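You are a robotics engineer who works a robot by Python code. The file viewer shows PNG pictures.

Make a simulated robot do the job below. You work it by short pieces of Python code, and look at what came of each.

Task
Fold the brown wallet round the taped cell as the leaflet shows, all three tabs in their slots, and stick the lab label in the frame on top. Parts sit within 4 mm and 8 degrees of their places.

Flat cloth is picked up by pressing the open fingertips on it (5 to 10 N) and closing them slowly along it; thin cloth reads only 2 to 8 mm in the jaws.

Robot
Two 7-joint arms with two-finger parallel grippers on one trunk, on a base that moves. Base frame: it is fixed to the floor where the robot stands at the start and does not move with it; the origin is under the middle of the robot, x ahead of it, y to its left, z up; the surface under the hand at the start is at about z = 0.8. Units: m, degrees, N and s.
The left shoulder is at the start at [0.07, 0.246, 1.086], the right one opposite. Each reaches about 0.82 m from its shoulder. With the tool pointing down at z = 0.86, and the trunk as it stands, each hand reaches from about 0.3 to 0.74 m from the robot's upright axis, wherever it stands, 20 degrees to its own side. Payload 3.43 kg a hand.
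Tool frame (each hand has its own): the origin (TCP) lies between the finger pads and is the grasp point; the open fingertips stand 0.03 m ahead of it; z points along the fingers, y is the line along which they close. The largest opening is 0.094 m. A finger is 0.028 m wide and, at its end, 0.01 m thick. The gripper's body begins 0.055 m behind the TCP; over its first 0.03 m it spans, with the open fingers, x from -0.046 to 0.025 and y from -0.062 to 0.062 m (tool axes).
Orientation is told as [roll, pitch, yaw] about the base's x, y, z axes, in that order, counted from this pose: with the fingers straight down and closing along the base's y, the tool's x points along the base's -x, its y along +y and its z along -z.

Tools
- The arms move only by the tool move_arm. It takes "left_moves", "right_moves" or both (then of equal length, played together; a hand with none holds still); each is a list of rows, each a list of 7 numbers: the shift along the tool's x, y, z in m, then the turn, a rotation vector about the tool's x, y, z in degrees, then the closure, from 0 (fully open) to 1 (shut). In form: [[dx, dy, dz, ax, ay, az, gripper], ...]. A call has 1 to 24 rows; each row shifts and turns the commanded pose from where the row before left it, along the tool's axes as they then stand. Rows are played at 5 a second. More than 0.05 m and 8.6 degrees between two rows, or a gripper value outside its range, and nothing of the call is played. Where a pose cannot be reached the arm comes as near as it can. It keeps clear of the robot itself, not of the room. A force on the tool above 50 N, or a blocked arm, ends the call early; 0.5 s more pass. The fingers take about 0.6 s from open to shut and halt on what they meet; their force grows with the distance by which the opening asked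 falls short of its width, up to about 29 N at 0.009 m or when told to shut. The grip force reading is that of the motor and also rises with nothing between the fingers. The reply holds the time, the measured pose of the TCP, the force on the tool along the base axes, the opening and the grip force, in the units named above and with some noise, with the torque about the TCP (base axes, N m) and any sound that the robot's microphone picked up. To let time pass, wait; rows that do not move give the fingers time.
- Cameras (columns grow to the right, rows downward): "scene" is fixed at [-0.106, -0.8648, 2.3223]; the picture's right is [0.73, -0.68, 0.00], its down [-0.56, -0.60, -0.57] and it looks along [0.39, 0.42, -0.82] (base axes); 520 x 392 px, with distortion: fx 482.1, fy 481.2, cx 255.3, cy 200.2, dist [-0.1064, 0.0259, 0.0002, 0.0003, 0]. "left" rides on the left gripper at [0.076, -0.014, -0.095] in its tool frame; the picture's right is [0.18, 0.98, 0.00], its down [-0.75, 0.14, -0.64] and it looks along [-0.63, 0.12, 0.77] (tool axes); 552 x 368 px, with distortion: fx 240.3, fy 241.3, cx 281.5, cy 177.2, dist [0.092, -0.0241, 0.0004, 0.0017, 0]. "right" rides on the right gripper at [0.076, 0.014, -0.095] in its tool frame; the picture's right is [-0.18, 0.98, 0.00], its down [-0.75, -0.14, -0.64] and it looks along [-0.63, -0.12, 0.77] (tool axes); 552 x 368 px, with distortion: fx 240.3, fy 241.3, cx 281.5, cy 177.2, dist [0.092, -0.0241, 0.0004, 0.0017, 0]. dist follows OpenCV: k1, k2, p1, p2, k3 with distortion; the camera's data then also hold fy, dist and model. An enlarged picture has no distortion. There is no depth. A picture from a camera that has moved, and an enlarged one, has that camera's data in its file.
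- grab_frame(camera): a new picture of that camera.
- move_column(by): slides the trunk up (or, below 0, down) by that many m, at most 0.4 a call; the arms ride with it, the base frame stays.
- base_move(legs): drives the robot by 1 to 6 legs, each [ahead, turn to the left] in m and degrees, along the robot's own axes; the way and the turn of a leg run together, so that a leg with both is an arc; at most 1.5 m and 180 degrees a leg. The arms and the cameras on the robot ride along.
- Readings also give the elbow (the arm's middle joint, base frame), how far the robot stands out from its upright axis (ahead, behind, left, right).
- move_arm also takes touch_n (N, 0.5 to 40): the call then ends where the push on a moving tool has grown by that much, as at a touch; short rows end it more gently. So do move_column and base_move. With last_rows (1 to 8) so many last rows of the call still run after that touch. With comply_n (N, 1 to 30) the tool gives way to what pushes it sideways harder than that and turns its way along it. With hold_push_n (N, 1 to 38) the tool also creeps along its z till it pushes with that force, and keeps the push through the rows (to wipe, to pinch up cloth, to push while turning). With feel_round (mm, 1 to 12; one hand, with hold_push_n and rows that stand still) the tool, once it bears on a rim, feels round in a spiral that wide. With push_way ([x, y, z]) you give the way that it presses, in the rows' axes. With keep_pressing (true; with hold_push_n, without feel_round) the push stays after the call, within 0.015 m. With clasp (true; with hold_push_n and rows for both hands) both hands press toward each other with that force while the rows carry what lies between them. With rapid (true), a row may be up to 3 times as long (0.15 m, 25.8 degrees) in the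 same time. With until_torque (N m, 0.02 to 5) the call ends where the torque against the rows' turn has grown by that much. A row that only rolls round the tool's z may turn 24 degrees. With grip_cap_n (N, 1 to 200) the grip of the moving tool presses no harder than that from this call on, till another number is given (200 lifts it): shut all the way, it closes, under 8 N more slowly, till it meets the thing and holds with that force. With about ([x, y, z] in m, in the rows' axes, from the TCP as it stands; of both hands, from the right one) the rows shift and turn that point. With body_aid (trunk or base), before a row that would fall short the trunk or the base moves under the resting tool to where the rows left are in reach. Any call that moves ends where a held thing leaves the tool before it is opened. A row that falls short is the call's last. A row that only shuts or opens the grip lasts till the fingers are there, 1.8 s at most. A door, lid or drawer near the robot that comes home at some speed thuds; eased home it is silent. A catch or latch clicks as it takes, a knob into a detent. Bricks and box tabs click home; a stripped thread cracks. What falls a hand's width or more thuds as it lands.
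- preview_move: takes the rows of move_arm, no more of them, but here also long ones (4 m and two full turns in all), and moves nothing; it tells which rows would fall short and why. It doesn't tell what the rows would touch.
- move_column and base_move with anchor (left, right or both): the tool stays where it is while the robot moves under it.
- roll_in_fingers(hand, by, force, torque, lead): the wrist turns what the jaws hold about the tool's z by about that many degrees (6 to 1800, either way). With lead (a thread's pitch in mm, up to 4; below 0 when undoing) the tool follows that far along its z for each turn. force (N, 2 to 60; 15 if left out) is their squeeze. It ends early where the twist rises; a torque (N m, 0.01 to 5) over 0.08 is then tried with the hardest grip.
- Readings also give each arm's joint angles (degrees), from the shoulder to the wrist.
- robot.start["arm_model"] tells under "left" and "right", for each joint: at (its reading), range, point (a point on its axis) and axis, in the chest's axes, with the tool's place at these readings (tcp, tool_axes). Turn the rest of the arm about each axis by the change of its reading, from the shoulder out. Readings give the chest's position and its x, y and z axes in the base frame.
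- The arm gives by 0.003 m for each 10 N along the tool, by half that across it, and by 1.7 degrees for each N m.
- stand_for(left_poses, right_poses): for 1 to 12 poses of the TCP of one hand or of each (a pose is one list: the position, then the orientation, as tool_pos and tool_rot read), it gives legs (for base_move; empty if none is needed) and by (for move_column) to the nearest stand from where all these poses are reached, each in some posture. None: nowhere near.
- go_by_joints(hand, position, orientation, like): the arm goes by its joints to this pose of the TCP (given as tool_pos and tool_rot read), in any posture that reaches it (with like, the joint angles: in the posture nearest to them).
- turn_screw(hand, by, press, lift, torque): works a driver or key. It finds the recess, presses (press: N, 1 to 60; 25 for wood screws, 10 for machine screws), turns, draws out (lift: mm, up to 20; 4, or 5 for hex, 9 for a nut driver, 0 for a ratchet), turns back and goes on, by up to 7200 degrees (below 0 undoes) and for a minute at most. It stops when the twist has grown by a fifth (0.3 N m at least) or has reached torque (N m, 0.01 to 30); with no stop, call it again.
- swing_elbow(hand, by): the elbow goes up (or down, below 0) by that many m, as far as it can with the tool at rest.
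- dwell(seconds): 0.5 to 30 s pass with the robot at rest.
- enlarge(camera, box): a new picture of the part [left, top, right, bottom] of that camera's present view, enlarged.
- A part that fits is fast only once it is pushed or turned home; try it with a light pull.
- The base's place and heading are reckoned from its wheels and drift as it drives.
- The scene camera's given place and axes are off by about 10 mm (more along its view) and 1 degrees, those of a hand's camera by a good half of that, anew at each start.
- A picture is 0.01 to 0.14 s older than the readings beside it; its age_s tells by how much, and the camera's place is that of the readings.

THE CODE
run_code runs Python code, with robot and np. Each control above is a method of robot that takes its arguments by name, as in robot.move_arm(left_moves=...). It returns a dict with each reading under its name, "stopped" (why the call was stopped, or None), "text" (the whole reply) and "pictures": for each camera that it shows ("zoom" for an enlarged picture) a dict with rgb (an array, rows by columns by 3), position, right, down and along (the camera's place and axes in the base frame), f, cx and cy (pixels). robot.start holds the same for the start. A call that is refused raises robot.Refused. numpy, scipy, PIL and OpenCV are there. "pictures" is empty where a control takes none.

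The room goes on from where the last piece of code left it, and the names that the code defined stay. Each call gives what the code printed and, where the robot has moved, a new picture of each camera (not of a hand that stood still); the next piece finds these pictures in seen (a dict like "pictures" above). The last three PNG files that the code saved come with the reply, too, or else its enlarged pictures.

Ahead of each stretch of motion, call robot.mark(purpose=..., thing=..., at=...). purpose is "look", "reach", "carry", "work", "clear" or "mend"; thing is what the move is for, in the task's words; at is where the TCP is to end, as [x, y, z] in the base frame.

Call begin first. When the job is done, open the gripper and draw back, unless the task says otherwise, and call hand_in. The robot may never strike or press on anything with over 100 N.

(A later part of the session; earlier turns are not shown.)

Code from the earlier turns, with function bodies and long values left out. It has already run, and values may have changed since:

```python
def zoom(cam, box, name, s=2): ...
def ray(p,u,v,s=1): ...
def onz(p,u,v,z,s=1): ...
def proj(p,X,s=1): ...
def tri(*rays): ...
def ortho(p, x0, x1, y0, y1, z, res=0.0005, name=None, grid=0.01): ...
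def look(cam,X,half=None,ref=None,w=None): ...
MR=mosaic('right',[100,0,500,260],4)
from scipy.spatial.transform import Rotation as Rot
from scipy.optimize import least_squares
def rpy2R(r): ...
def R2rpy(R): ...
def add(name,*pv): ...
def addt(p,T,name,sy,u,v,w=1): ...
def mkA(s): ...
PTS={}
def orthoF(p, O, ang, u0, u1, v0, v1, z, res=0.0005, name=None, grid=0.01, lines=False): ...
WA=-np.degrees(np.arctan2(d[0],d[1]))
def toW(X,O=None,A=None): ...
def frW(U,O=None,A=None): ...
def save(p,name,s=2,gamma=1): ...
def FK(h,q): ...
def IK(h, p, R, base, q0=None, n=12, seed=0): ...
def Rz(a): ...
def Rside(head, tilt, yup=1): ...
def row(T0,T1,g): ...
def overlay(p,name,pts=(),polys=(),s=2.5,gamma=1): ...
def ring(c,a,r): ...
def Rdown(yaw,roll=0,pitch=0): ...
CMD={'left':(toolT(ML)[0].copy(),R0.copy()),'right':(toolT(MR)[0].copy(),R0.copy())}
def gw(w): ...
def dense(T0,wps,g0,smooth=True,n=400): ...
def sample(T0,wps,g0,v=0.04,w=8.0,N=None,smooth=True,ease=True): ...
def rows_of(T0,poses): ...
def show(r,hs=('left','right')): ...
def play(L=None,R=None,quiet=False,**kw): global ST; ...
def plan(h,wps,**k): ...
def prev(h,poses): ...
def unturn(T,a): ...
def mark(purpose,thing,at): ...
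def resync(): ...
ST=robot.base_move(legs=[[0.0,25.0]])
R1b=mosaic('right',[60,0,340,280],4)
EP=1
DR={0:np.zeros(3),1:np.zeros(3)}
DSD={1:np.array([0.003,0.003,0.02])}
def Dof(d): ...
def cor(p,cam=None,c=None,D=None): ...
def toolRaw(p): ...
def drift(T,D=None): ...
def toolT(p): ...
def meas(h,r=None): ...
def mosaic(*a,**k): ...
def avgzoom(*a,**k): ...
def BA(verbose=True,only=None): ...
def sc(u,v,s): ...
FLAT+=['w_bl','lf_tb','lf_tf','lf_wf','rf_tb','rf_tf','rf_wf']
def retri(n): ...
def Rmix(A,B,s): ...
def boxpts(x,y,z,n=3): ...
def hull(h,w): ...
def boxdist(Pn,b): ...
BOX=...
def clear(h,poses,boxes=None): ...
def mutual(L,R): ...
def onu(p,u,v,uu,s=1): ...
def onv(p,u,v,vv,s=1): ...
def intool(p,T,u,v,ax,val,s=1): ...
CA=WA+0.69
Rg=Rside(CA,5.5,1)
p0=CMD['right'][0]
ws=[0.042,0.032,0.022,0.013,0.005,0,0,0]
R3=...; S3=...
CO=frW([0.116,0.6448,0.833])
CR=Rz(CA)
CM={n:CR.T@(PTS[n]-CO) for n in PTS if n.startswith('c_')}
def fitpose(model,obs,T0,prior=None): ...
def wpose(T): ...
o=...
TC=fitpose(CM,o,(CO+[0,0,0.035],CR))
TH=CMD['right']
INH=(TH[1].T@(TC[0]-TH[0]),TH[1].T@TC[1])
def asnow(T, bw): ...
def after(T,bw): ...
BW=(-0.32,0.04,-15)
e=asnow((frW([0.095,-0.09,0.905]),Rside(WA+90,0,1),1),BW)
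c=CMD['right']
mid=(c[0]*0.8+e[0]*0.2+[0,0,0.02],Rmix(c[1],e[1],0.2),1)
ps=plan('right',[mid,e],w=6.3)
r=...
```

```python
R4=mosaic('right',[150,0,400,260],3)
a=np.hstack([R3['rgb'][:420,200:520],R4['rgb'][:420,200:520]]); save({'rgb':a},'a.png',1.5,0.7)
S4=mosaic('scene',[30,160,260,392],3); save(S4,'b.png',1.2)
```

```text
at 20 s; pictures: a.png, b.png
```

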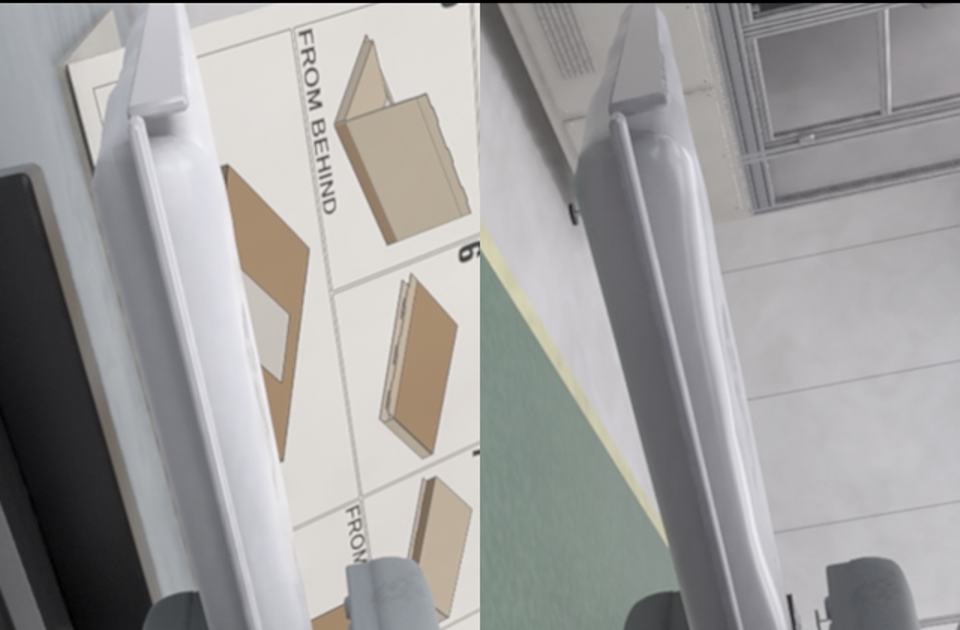

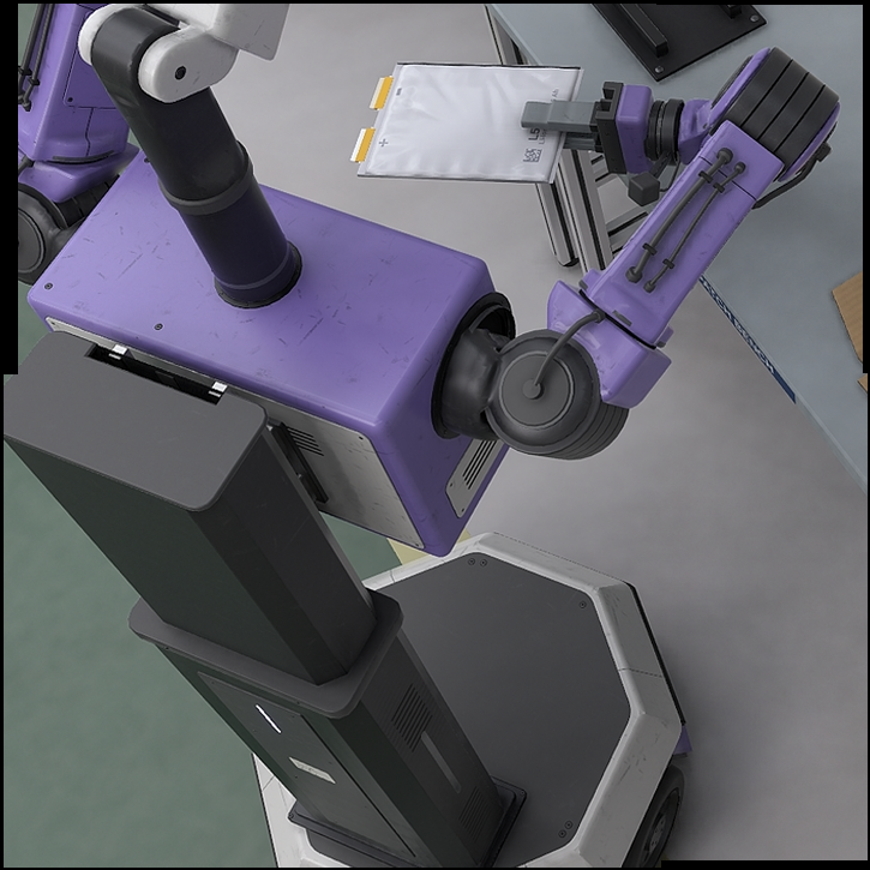

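```python
mark('carry','taped cell',frW([0.095,-0.09,0.905]))
ST=robot.base_move(legs=[[0.0,-95.0],[0.232,0.0],[0.080,48.0]])
def newepoch(sd=(0.02,0.02,0.05)):
    global EP
    EP+=1; DR[EP]=DR[EP-1].copy(); DSD[EP]=np.array(sd); resync()
newepoch(); show(ST)
```

```text
t 27.7 stopped: None base [0.1425, -0.2642, -19.5] chest z 1.0876
  left W [ 0.2218 -0.0294  1.1244] err mm [-0.9 -0.7 -0.8] deg [0.  0.1 0.1] F(W) [ 0.6  1.1 -0.7] M(W) [0.02 0.02 0.  ] w 0.0937 g 0.0 q [148, -6, 28, 64, 22, -102, 60] elb [ 0.44 -0.16  1.32]
  right W [ 0.1043 -0.069   0.903 ] err mm [-0.1  0.4 -2.8] deg [-0.1 -0.   0. ] F(W) [ 0.3 -0.7 -7.9] M(W) [-0.62 -0.02 -0.02] w 0.0163 g 29.3 q [115, 19, 22, 99, -147, 87, 93] elb [ 0.35 -0.69  1.18]
at 28 s; pictures: scene, right, left
```

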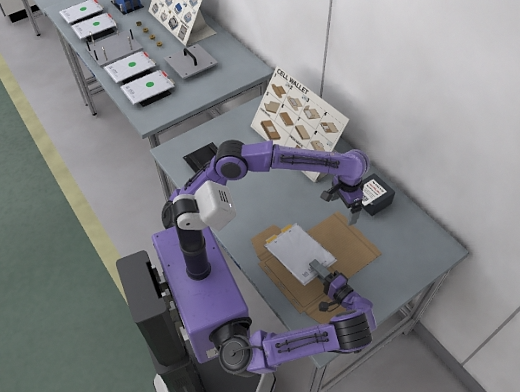

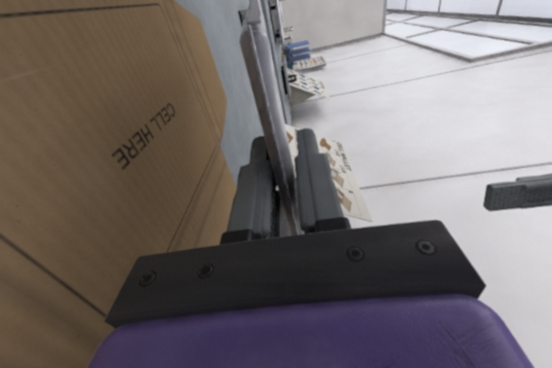

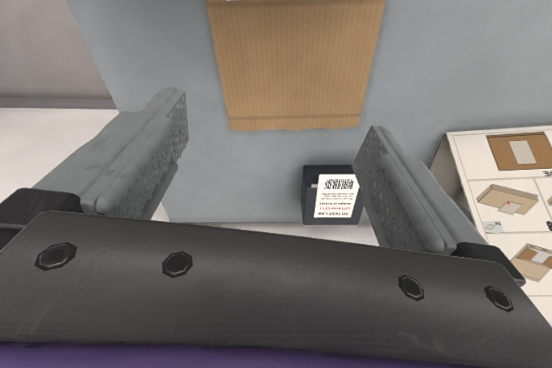

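```python
S5=mosaic('scene',[240,160,400,335],6); save(S5,'a.png',1)
L5=mosaic('left',[190,0,500,230],4); save(L5,'b.png',1)
R5=mosaic('right',[20,0,330,240],3.5); save(R5,'c.png',1,0.7)
print(toW(toolT(R5)[0]),toW(toolT(L5)[0]))
```

```text
[ 0.1045 -0.0694  0.9058] [ 0.2225 -0.0287  1.1252]
at 28 s; pictures: a.png, b.png, c.png
```

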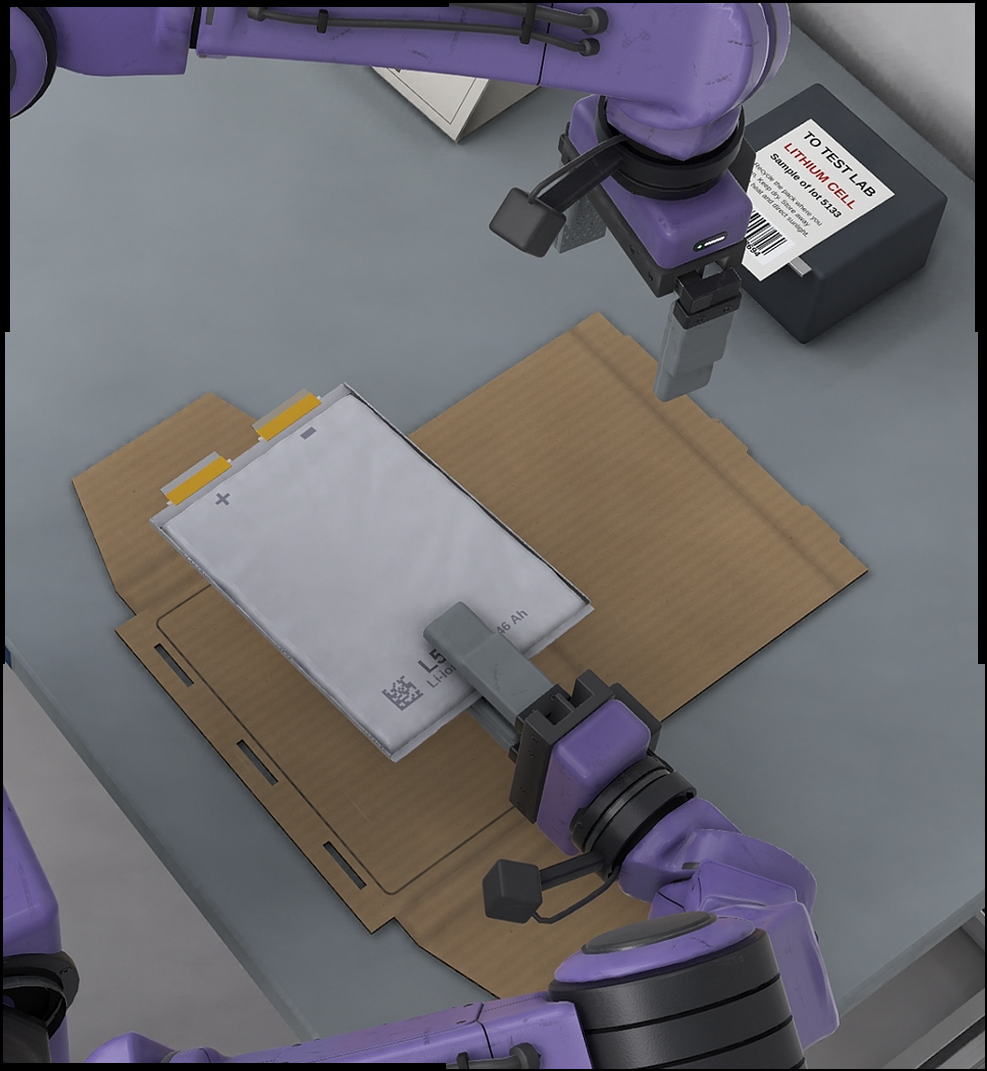

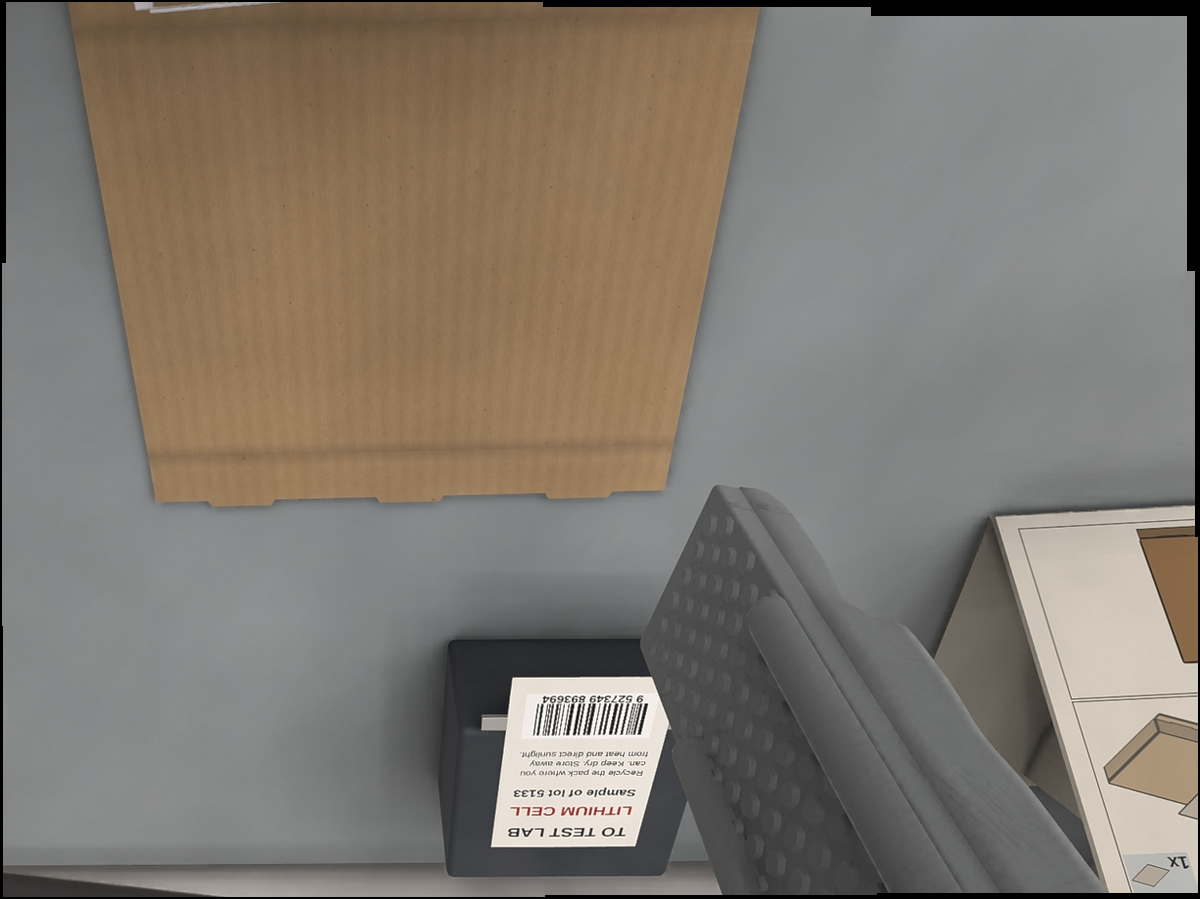

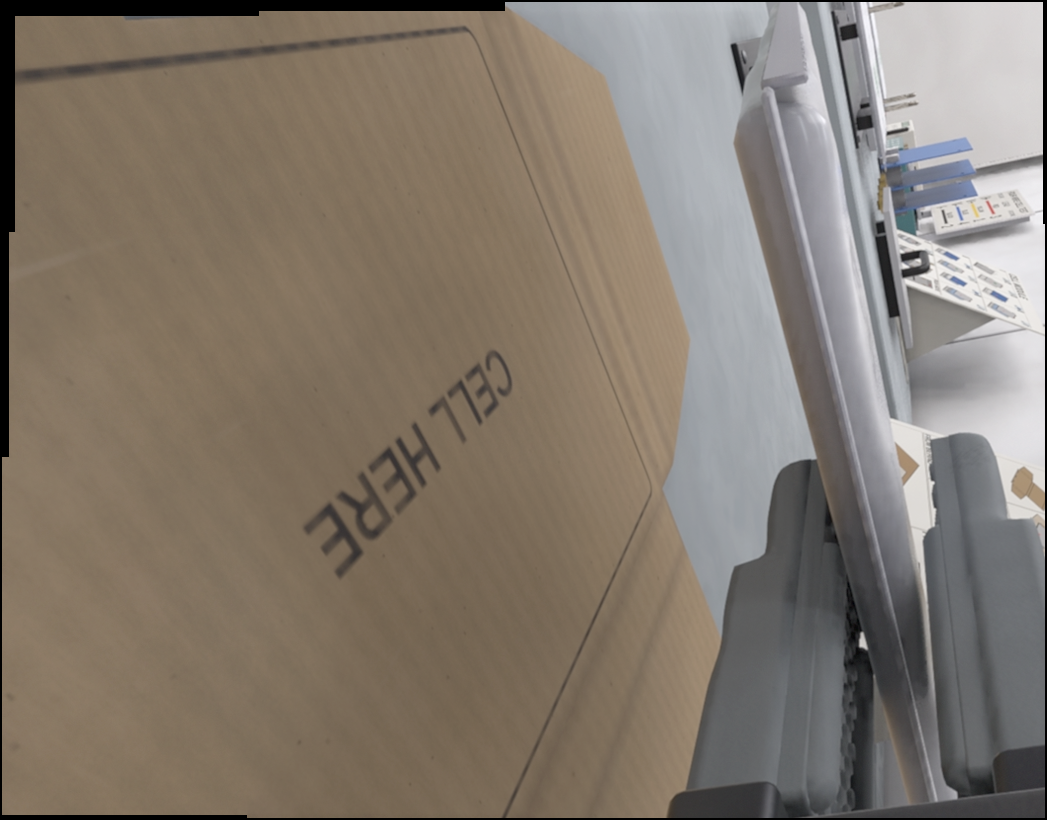

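```python
R5['w']=0.5
add('lid_r',(L5,155.5,502),(S5,868,571)); add('lid_l',(L5,665,489),(S5,599,311.5)); add('tab2l',(L5,437,501)); add('leaf_r',(L5,994,518),(S5,455,139))
add('lab_nr',(L5,512,678),(S5,760.5,280.5),(R1b,149,870)); add('lab_fr',(L5,491,847),(S5,894.5,191)); add('lab_fl',(L5,635.5,846),(S5,811,120))
add('lf_tf',(R5,604,76),(S5,72,480)); add('lf_tb',(R5,690,341),(S5,211,392)); add('w_bl',(R5,663,489))
add('w_E1',(R5,303,518),(MR,636,398)); add('w_E2',(R5,338,579),(MR,640.5,428.5))
add('w_fl',(S5,116,630)); add('w_fr',(S5,371,932))
addt(S5,toolRaw(L5),'tipn',1,563,253,0.7); addt(S5,toolRaw(L5),'tipf',1,605,235,0.5)
for n in ('lab_nr','lab_fr','lab_fl'): retri(n)
FLAT+=['w_E1','w_E2','lid_l','lid_r']
BA(only=('lab','w_','lid','lf','rf'))
R5['w']=0.4
o=[(S5,n,u,v) for n,u,v in (('c_nl',397,763),('c_nr',595,608),('c_plus',223,499),('c_minus',308,433),('c_yLi',232,464.5),('c_yLo',174,505),('c_qr',402,713))]+[(R5,'c_nl',766,91),(L5,'c_nr',134,7.5)]
TH=toolT(R5)
TC=fitpose(CM,o,(TH[0]+TH[1]@INH[0],TH[1]@INH[1])); print(wpose(TC),toW(TH[0]),R2rpy(Rz(-WA-90)@TH[1]))
print((TH[1].T@(TC[0]-TH[0]),TH[1].T@TC[1]))
```

```text
res ('scene', 0, 'w_fl') [-0.5 -1.8]
res ('scene', 0, 'w_s1') [-2.3 -0.8]
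res ('scene', 0, 'c_nr') [-2.1  0.2]
res ('scene', 0, 'c_nl') [ 0.1 -1.9]
res ('scene', 0, 'p_nr') [0.4 1.9]
res ('scene', 0, 'c_tab') [ 0.3 -3.1]
res ('left', 2, 'lid_r') [ 0.7 -2. ]
scene [-2.4 -0.2 -7.2] [ 1.7  -0.77  0.73] sd [2.9 2.9 2.3] [0.09 0.09 0.05]
left [ 0.3  3.9 13.1] [ 0.17  0.55 -0.08] sd [0.2 0.4 0.4] [0.08 0.06 0.04]
right [ -3.   -1.6 -11.9] [0.7  0.1  0.38] sd [0.2 0.5 0.4] [0.08 0.06 0.04]
drift 1 [ 0.4 -0. ] -0.21
drift 2 [ 3.8 -4.7] 0.46
lab_fl [0.5549 0.1161 0.8775] [3.  1.4 2.8]
lab_fr [0.5537 0.0408 0.878 ] [2.3 1.  2.2]
lab_nr [0.4403 0.0429 0.8755] [0.9 0.7 0.8]
lf_tb [0.1484 0.2214 0.8032] [0.4 0.4 0.5]
lf_tf [0.0403 0.2207 0.8033] [0.4 0.5 0.5]
lf_wf [0.0153 0.1418 0.8032] [0.4 0.4 0.5]
lid_l [0.3862 0.1198 0.8032] [0.9 0.7 0.5]
lid_r [ 0.386  -0.1214  0.8032] [0.8 0.7 0.5]
rf_tb [ 0.1477 -0.2214  0.8033] [0.6 0.8 0.5]
rf_tf [ 0.0402 -0.2212  0.8033] [0.5 0.7 0.5]
rf_wf [ 0.0151 -0.1413  0.8032] [0.4 0.5 0.5]
w_E1 [ 0.0885 -0.0458  0.8035] [0.5 0.5 0.5]
w_E2 [ 0.1008 -0.046   0.8031] [0.5 0.5 0.5]
w_bl [0.1737 0.1216 0.8031] [0.5 0.5 0.5]
w_br [ 0.1733 -0.1206  0.8031] [0.6 0.7 0.5]
w_fl [-0.0011  0.12    0.8032] [0.4 0.4 0.5]
w_fr [-0.0013 -0.1203  0.8033] [0.4 0.5 0.5]
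w_ln [0.0151 0.1205 0.8032] [0.4 0.4 0.5]
w_rn [ 0.0152 -0.1207  0.8032] [0.4 0.5 0.5]
w_s1 [0.0148 0.0967 0.8032] [0.4 0.4 0.5]
w_s3 [ 0.0146 -0.0965  0.8033] [0.4 0.5 0.5]
{'tipn': array([0.0135, 0.0477, 0.029 ]), 'tipf': array([-0.0135,  0.0477,  0.0289]), 'so': array([ 0.0238,  0.0395, -0.0645]), 'si': array([ 0.0239,  0.0217, -0.0645])}
res [ 0.4  1.3  0.5  0.1 -0.1 -0.   1.4 -1.8 -0.6  1.2  1.9  0.1  2.9 -1.4
 -0.2 -6.3  1.4  0.2]
(array([0.1076, 0.0212, 0.9003]), array([-0.45,  4.05, 92.57])) [ 0.1128 -0.0662  0.9058] [ 90.009    0.0389 -86.8414]
(array([ 0.0004, -0.0054,  0.0875]), array([[-0.0103,  0.9999,  0.0078],
       [-0.0708, -0.0085,  0.9975],
       [ 0.9974,  0.0097,  0.0708]]))
at 28 s; pictures: none, as the robot has not moved
```

```python
Z3=avgzoom('scene',[290,105,318,126],6); save(Z3,'a.png',2.5)
Z4=avgzoom('scene',[310,120,338,141],6); save(Z4,'b.png',2.5)
```

```text
at 28 s; pictures: a.png, b.png
```

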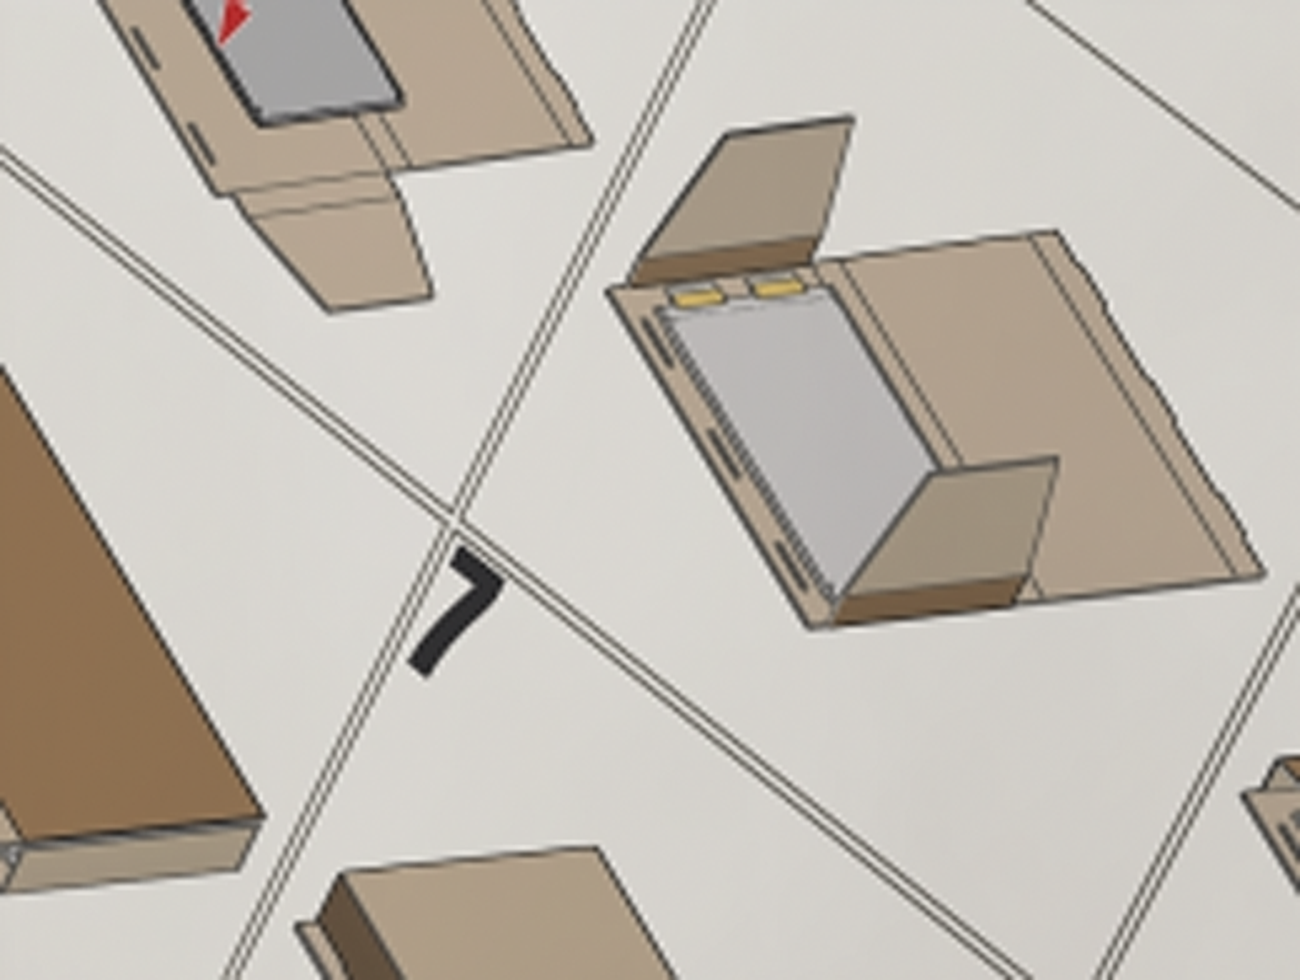

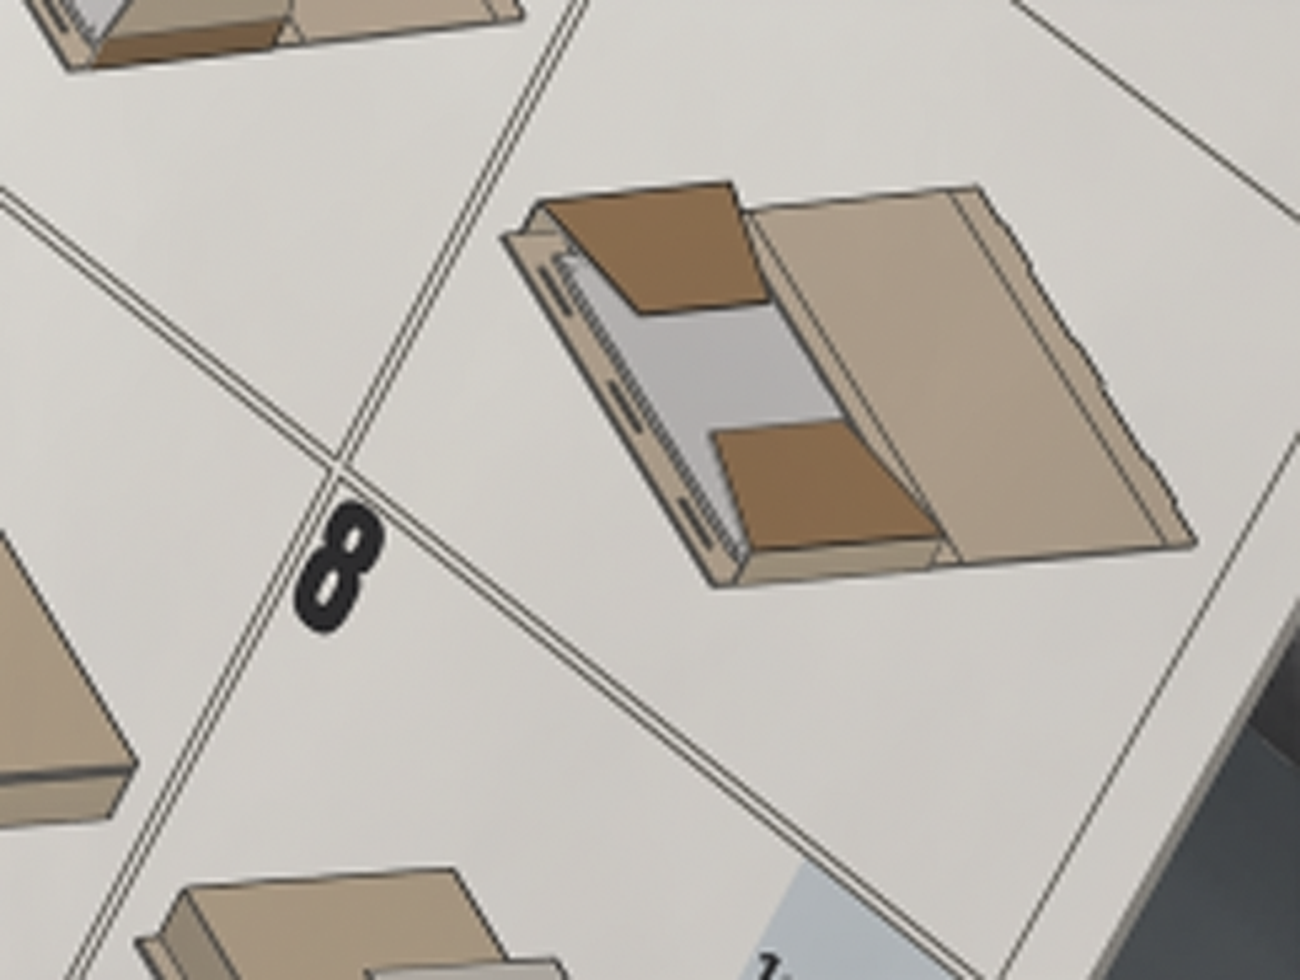

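```python
WO=(PTS['w_fl']+PTS['w_fr'])/2; d=PTS['lf_tb']+PTS['lf_tf']-PTS['rf_tb']-PTS['rf_tf']; WA=-np.degrees(np.arctan2(d[0],d[1])); print(WO,WA)
ZB=0.8028
def Ry(a): return Rot.from_euler('y',a,degrees=True).as_matrix()
def Rx(a): return Rot.from_euler('x',a,degrees=True).as_matrix()
CMD['right']=(CMD['right'][0]*[1,1,0]+[0,0,0.905],CMD['right'][1])
TH=CMD['right']; INH=(TH[1].T@(TC[0]-[0,0,0.0015]-TH[0]),TH[1].T@TC[1]); print(INH)
def cellpose(beta,gap):
    R=Rz(WA+90)@Ry(beta); e=frW([0.0953,-0.0083+0.098,ZB+gap]); return (e-R@[0.098,0,-0.0055],R)
def handfor(TCc):
    R=TCc[1]@INH[1].T; return (TCc[0]-R@INH[0],R)
Tp=handfor(cellpose(13,0.005)); print(toW(Tp[0]),R2rpy(Rz(-WA)@Tp[1]))
pr=plan('right',[Tp+(1,)],N=12)
pl=plan('left',[(frW([0.095,0.19,0.92]),Rside(WA-90,82,-1),0)],N=12)
BOX={'table':([-0.066,-0.31,0.77],[0.66,0.86,0.80]),'disp':([0.44,0.02,0.8],[0.6,0.145,0.878]),'leaflet':BOX['leaflet']}
clear('right',pr);clear('left',pl);a=prev('right',pr);b=prev('left',pl)
if 'every row' in a['text'] and 'every row' in b['text']:
    mark('carry','taped cell',Tp[0]); r=play(L=pl,R=pr)
    S6=mosaic('scene',[240,210,360,330],6); save(S6,'a.png',1.5)
    L6=mosaic('left',[0,0,400,200],3.5); save(L6,'b.png',1)
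    R6=mosaic('right',[120,0,350,240],4); save(R6,'c.png',1,0.7)
    print(toW(toolT(R6)[0]),toW(toolT(L6)[0]))
```

```text
[ 0.4462 -0.3513  0.8033] -6.868676987550482
(array([ 0.0004, -0.0062,  0.0875]), array([[-0.0103,  0.9999,  0.0078],
       [-0.0708, -0.0085,  0.9975],
       [ 0.9974,  0.0097,  0.0708]]))
[ 0.0966 -0.09    0.8549] [81.0623  0.5697  0.4726]
table {'f-': (39.2, 11), 'body': (16.8, 11), 'motor': (33.3, 11), 'wrist': (37.2, 11)}
disp {}
leaflet {}
table {}
disp {}
leaflet {}
12 rows: every row is in reach
12 rows: every row is in reach
t 30.5 stopped: None base [0.1424, -0.2642, -19.5] chest z 1.0876
  left W [0.0952 0.1934 0.9182] err mm [ 0.6  3.4 -1.8] deg [-0.3  0.   0. ] F(W) [-0.1  0.5 -0.4] M(W) [-0.01  0.02  0.  ] w 0.0937 g 0.1 q [170, 29, 6, 137, -26, -44, 54] elb [0.41 0.05 1.33]
  right W [ 0.0944 -0.0906  0.855 ] err mm [-2.2 -0.3  0.1] deg [-0.3  0.1 -0.1] F(W) [-0.4 -0.3 -6. ] M(W) [-0.59 -0.   -0.01] w 0.0163 g 29.1 q [115, 19, 16, 102, -144, 80, 91] elb [ 0.34 -0.69  1.18]
  > left joints allow a turn about the tool's z of: [270.0, -120.0]
  > right joints allow a turn about the tool's z of: [110.0, -280.0]
[ 0.096  -0.0895  0.8543] [0.0952 0.1924 0.9181]
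at 31 s; pictures: scene, right, left, a.png, b.png, c.png
```

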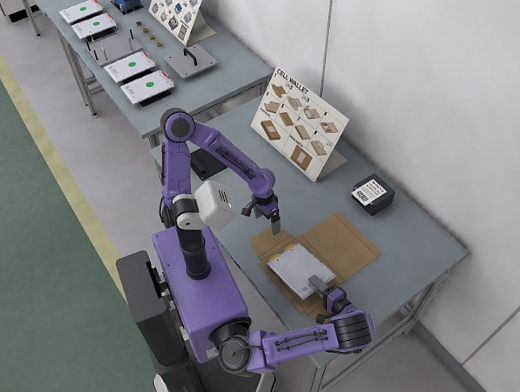

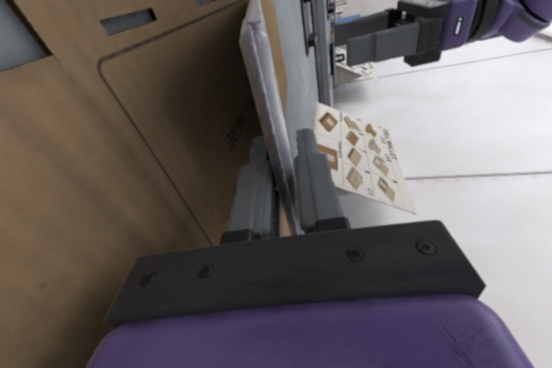

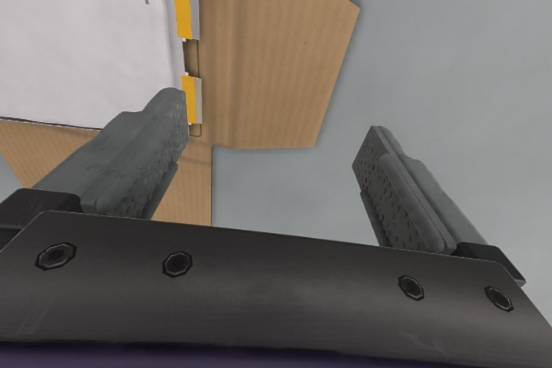

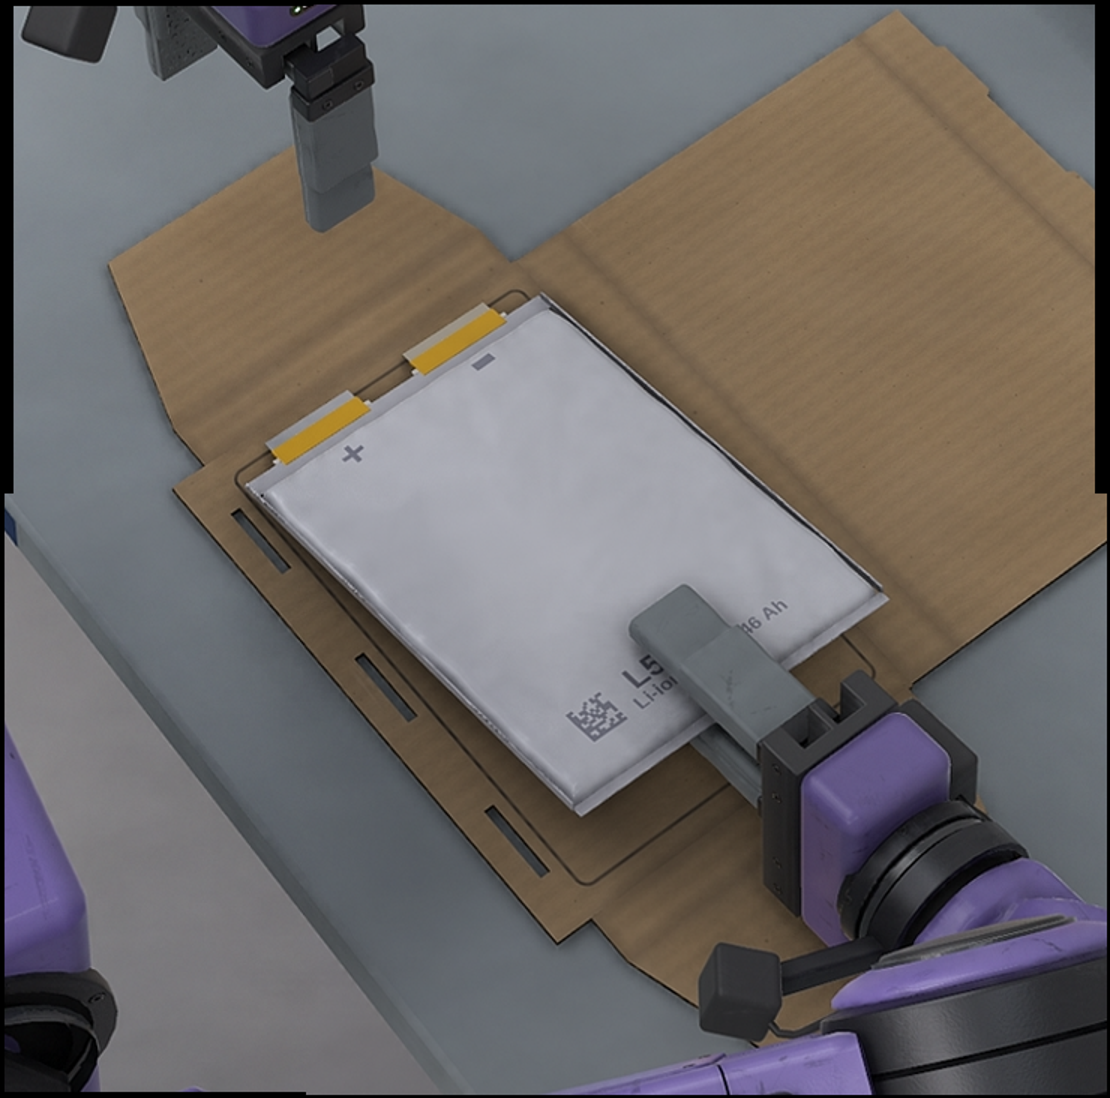

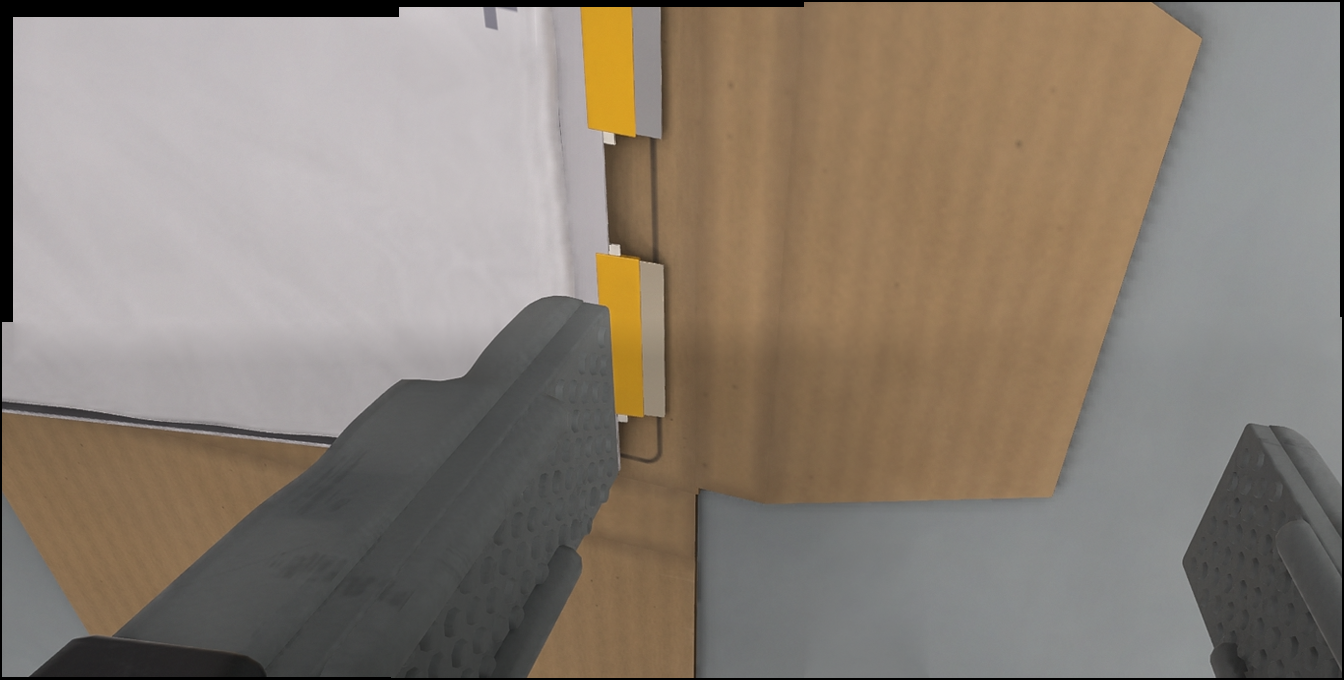

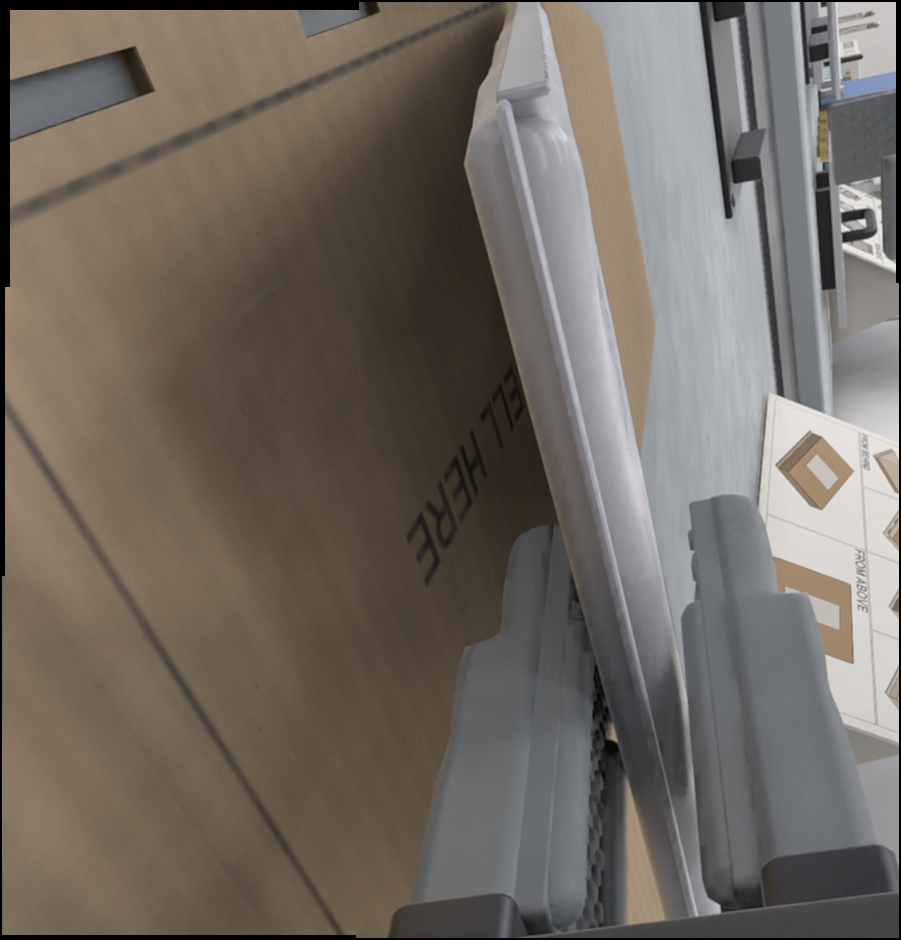

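```python
_cor=cor
def cor(p,cam=None,c=None,D=None):
    return p if p.get('fixed') else _cor(p,cam,c,D)
def register(p,obs,st=0.001,sr=0.15):
    q=cor(p); A=np.stack([q['right'],q['down'],q['along']],1)
    def mk(x):
        z=dict(q); z['position']=q['position']+x[:3]; z['right'],z['down'],z['along']=(Rot.from_rotvec(x[3:]).as_matrix()@A).T; z['fixed']=True; return z
    def f(x):
        z=mk(x); return np.concatenate([(proj(z,PTS[n] if isinstance(n,str) else n)[0]-[u,v])*p.get('w',1) for n,u,v in obs]+[x[:3]/st,x[3:]/np.radians(sr)])
    s=least_squares(f,np.zeros(6),x_scale=0.01,loss='soft_l1'); print('reg',(Rz(-WA)@s.x[:3]*1000).round(1),np.degrees(s.x[3:]).round(2),s.fun[:-6].round(1))
    return mk(s.x)
R6['w']=0.4;L6['w']=0.8
L6r=register(L6,[('lf_tf',1202,38),('lf_tb',1053,497),('w_bl',699,489)])
R6r=register(R6,[('w_E1',405,541),('w_E2',426,585),('lf_tb',655,322),('lf_tf',602,29),(frW([0.0158,-0.0634,ZB]),155,92),(frW([0.0112,-0.0634,ZB]),136,46)])
S6r=register(S6,[(n,*sc(u,v,1.5)) for n,u,v in (('lf_tf',108,263),('w_fl',173,488),('w_fr',556,942),('w_bl',512,263),('w_br',912,687),('lid_l',897,10))],0.0005,0.03)
for nm,a,b in (('tab+ inner',(661,139),(349,390)),('tab- inner',(663.5,265),(402,355)),('tab- outer',(665,416),(485,303)),('yLi',(588,128),(370,408))):
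    X,e=tri(ray(L6r,*a),ray(S6r,*b,1.5)); print(nm,toW(X),e)
print('slot depth',onv(R6r,140,96,-0.0634),onv(R6r,155,92,-0.0634))
o=[(S6r,n,*sc(u,v,1.5)) for n,u,v in (('c_nl',581,817),('c_nr',889,598),('c_plus',353,454),('c_minus',483,361),('c_yLi',370,408),('c_yLo',284,465),('c_qr',588,742))]+[(R6r,'c_nl',502,104),(L6r,'c_yLi',588,128)]
TH=CMD['right']
TC=fitpose(CM,o,(TH[0]+TH[1]@INH[0],TH[1]@INH[1])); print(wpose(TC),'far edge',toW(TC[0]+TC[1]@[0.098,0,-0.0055]),'tab tip',toW(TC[0]+TC[1]@[0.1198,0,0]))
print((TH[1].T@(TC[0]-TH[0]),TH[1].T@TC[1]))
```

```text
reg [ 0.7  0.4 -0.1] [ 0.04 -0.04  0.03] [-0.1 -0.  -0.1  0.2  0.4 -0.1]
reg [-1.2 -1.   0.3] [ 0.  -0.1 -0.1] [ 1.5 -3.6  0.9  1.1  0.3  1.9 -0.1  0.3 -0.6 -0.6 -0.7  0.3]
reg [ 0.   0.  -0.1] [ 0.   -0.    0.01] [ 0.5  0.6  0.4  0.1  1.7  0.1 -0.9 -1.2 -2.5 -0.3 -0.1  0.4]
tab+ inner [0.0829 0.1127 0.8052] [0.0001, 0.0001]
tab- inner [0.1106 0.1129 0.805 ] [0.0003, 0.0003]
tab- outer [0.1531 0.1122 0.8039] [0.0001, 0.0001]
yLi [0.0827 0.0987 0.8106] [0.0003, 0.0003]
slot depth [ 0.016  -0.0634  0.8007] [ 0.016  -0.0634  0.8029]
res [ 0.5 -0.3  0.2 -0.1  0.2 -0.6  1.3 -1.3  0.1  0.5  1.3 -1.1  5.7  0.
 -0.2 -0.5  0.7 -2.5]
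(array([ 0.0957, -0.0038,  0.8341]), array([-0.01, 13.48, 89.59])) far edge [0.0964 0.0902 0.8059] tab tip [0.0965 0.1127 0.8062]
(array([-0.0001, -0.0071,  0.0884]), array([[-0.0173,  0.9998,  0.0062],
       [-0.0791, -0.0076,  0.9968],
       [ 0.9967,  0.0168,  0.0792]]))
at 31 s; pictures: none, as the robot has not moved
```

```python
INH=(TH[1].T@(TC[0]-TH[0]),TH[1].T@TC[1])
Tp=handfor(cellpose(12.6,-0.0005)); print(toW(Tp[0]),R2rpy(Rz(-WA)@Tp[1]))
pr=plan('right',[Tp+(1,)],N=4); clear('right',pr)
r=play(R=pr+[pr[-1]]*2)
```

```text
[ 0.0968 -0.0912  0.8485] [81.9441  0.5642  0.8921]
table {'f-': (32.8, 3), 'body': (9.4, 3), 'motor': (26.0, 3), 'wrist': (28.1, 3)}
disp {}
leaflet {}
t 31.8 stopped: None base [0.1424, -0.2642, -19.5] chest z 1.0878
  right W [ 0.096  -0.0924  0.8484] err mm [-0.9 -1.1 -0.1] deg [ 0.3 -0.4  0. ] F(W) [-0.2 -1.1 -5.7] M(W) [-0.28 -0.08  0.01] w 0.0162 g 29.4 q [113, 19, 16, 100, -146, 82, 90] elb [ 0.35 -0.69  1.17]
  > right joints allow a turn about the tool's z of: [110.0, -280.0]
at 32 s; pictures: scene, right
```

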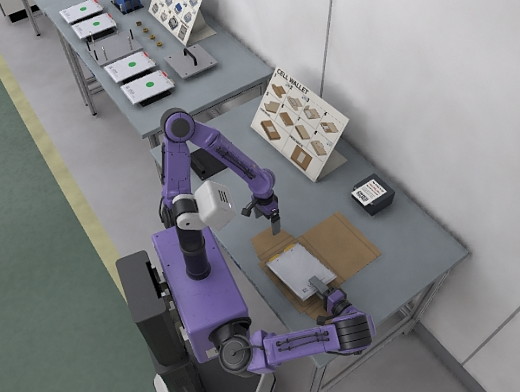

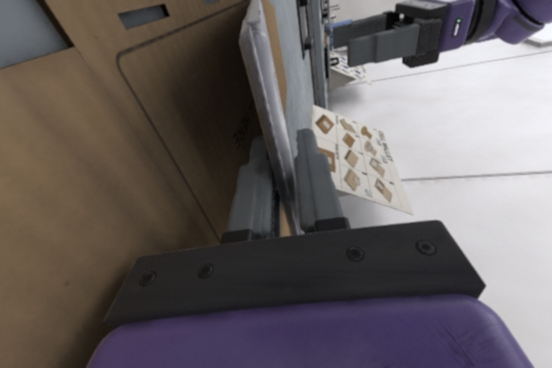

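```python
def padpose(h,Wpt,tilt,w,zc=0.0295,head=None,yoff=0.0):
    # pose with the outer (lower) finger's pad point at tool z=zc on the wallet-frame point Wpt
    yup=1 if h=='right' else -1
    R=Rside(WA+(head if head is not None else 90*yup),tilt,yup)
    return (frW(Wpt)-R@[0,-yup*(w/2-yoff),zc],R,gw(w))
c=CMD['right']; E=toW(c[0]+c[1]@[0,-0.0061,-0.0096]); print(E)
ths=[9.5,12,15.5,20,25,30,35,40,44,47.5,50]; ws=[0.019,0.023,0.028,0.034,0.040,0.046,0.052,0.057,0.061,0.064,0.064]
ps=[padpose('right',E,t,w,-0.0096,90.8,0.002) for t,w in zip(ths,ws)]
ps+=[padpose('right',E+[0,-d,0],50,0.064,-0.0096,90.8,0.002) for d in (0.001,0.003,0.005,0.007)]
clear('right',ps,{'board':([0,-0.22,0.8],[0.39,0.22,ZB])}); a=prev('right',ps)
if 'every row' in a['text']:
    mark('carry','taped cell',ps[-1][0]); r=play(R=ps)
    L7=mosaic('left',[100,0,380,160],3.5); save(L7,'b.png',1)
    R7=mosaic('right',[100,0,400,240],3); save(R7,'c.png',1,0.7)
```

```text
[ 0.0969 -0.1016  0.8438]
board {'f-': (2.9, 10), 'body': (9.5, 0), 'motor': (26.3, 0)}
15 rows: every row is in reach
t 35.1 stopped: None base [0.1424, -0.2642, -19.5] chest z 1.0874
  right W [ 0.0946 -0.0793  0.8556] err mm [-1.8  0.4 -0.1] deg [-0.  -0.2 -0.1] F(W) [ 0.3 -1.6 -3.4] M(W) [0.04 0.02 0.  ] w 0.065 g 1.9 q [140, -7, 11, 113, -133, 52, 115] elb [ 0.33 -0.55  1.29]
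  > right joints allow a turn about the tool's z of: [30.0, -310.0]
at 35 s; pictures: scene, right, b.png, c.png
```

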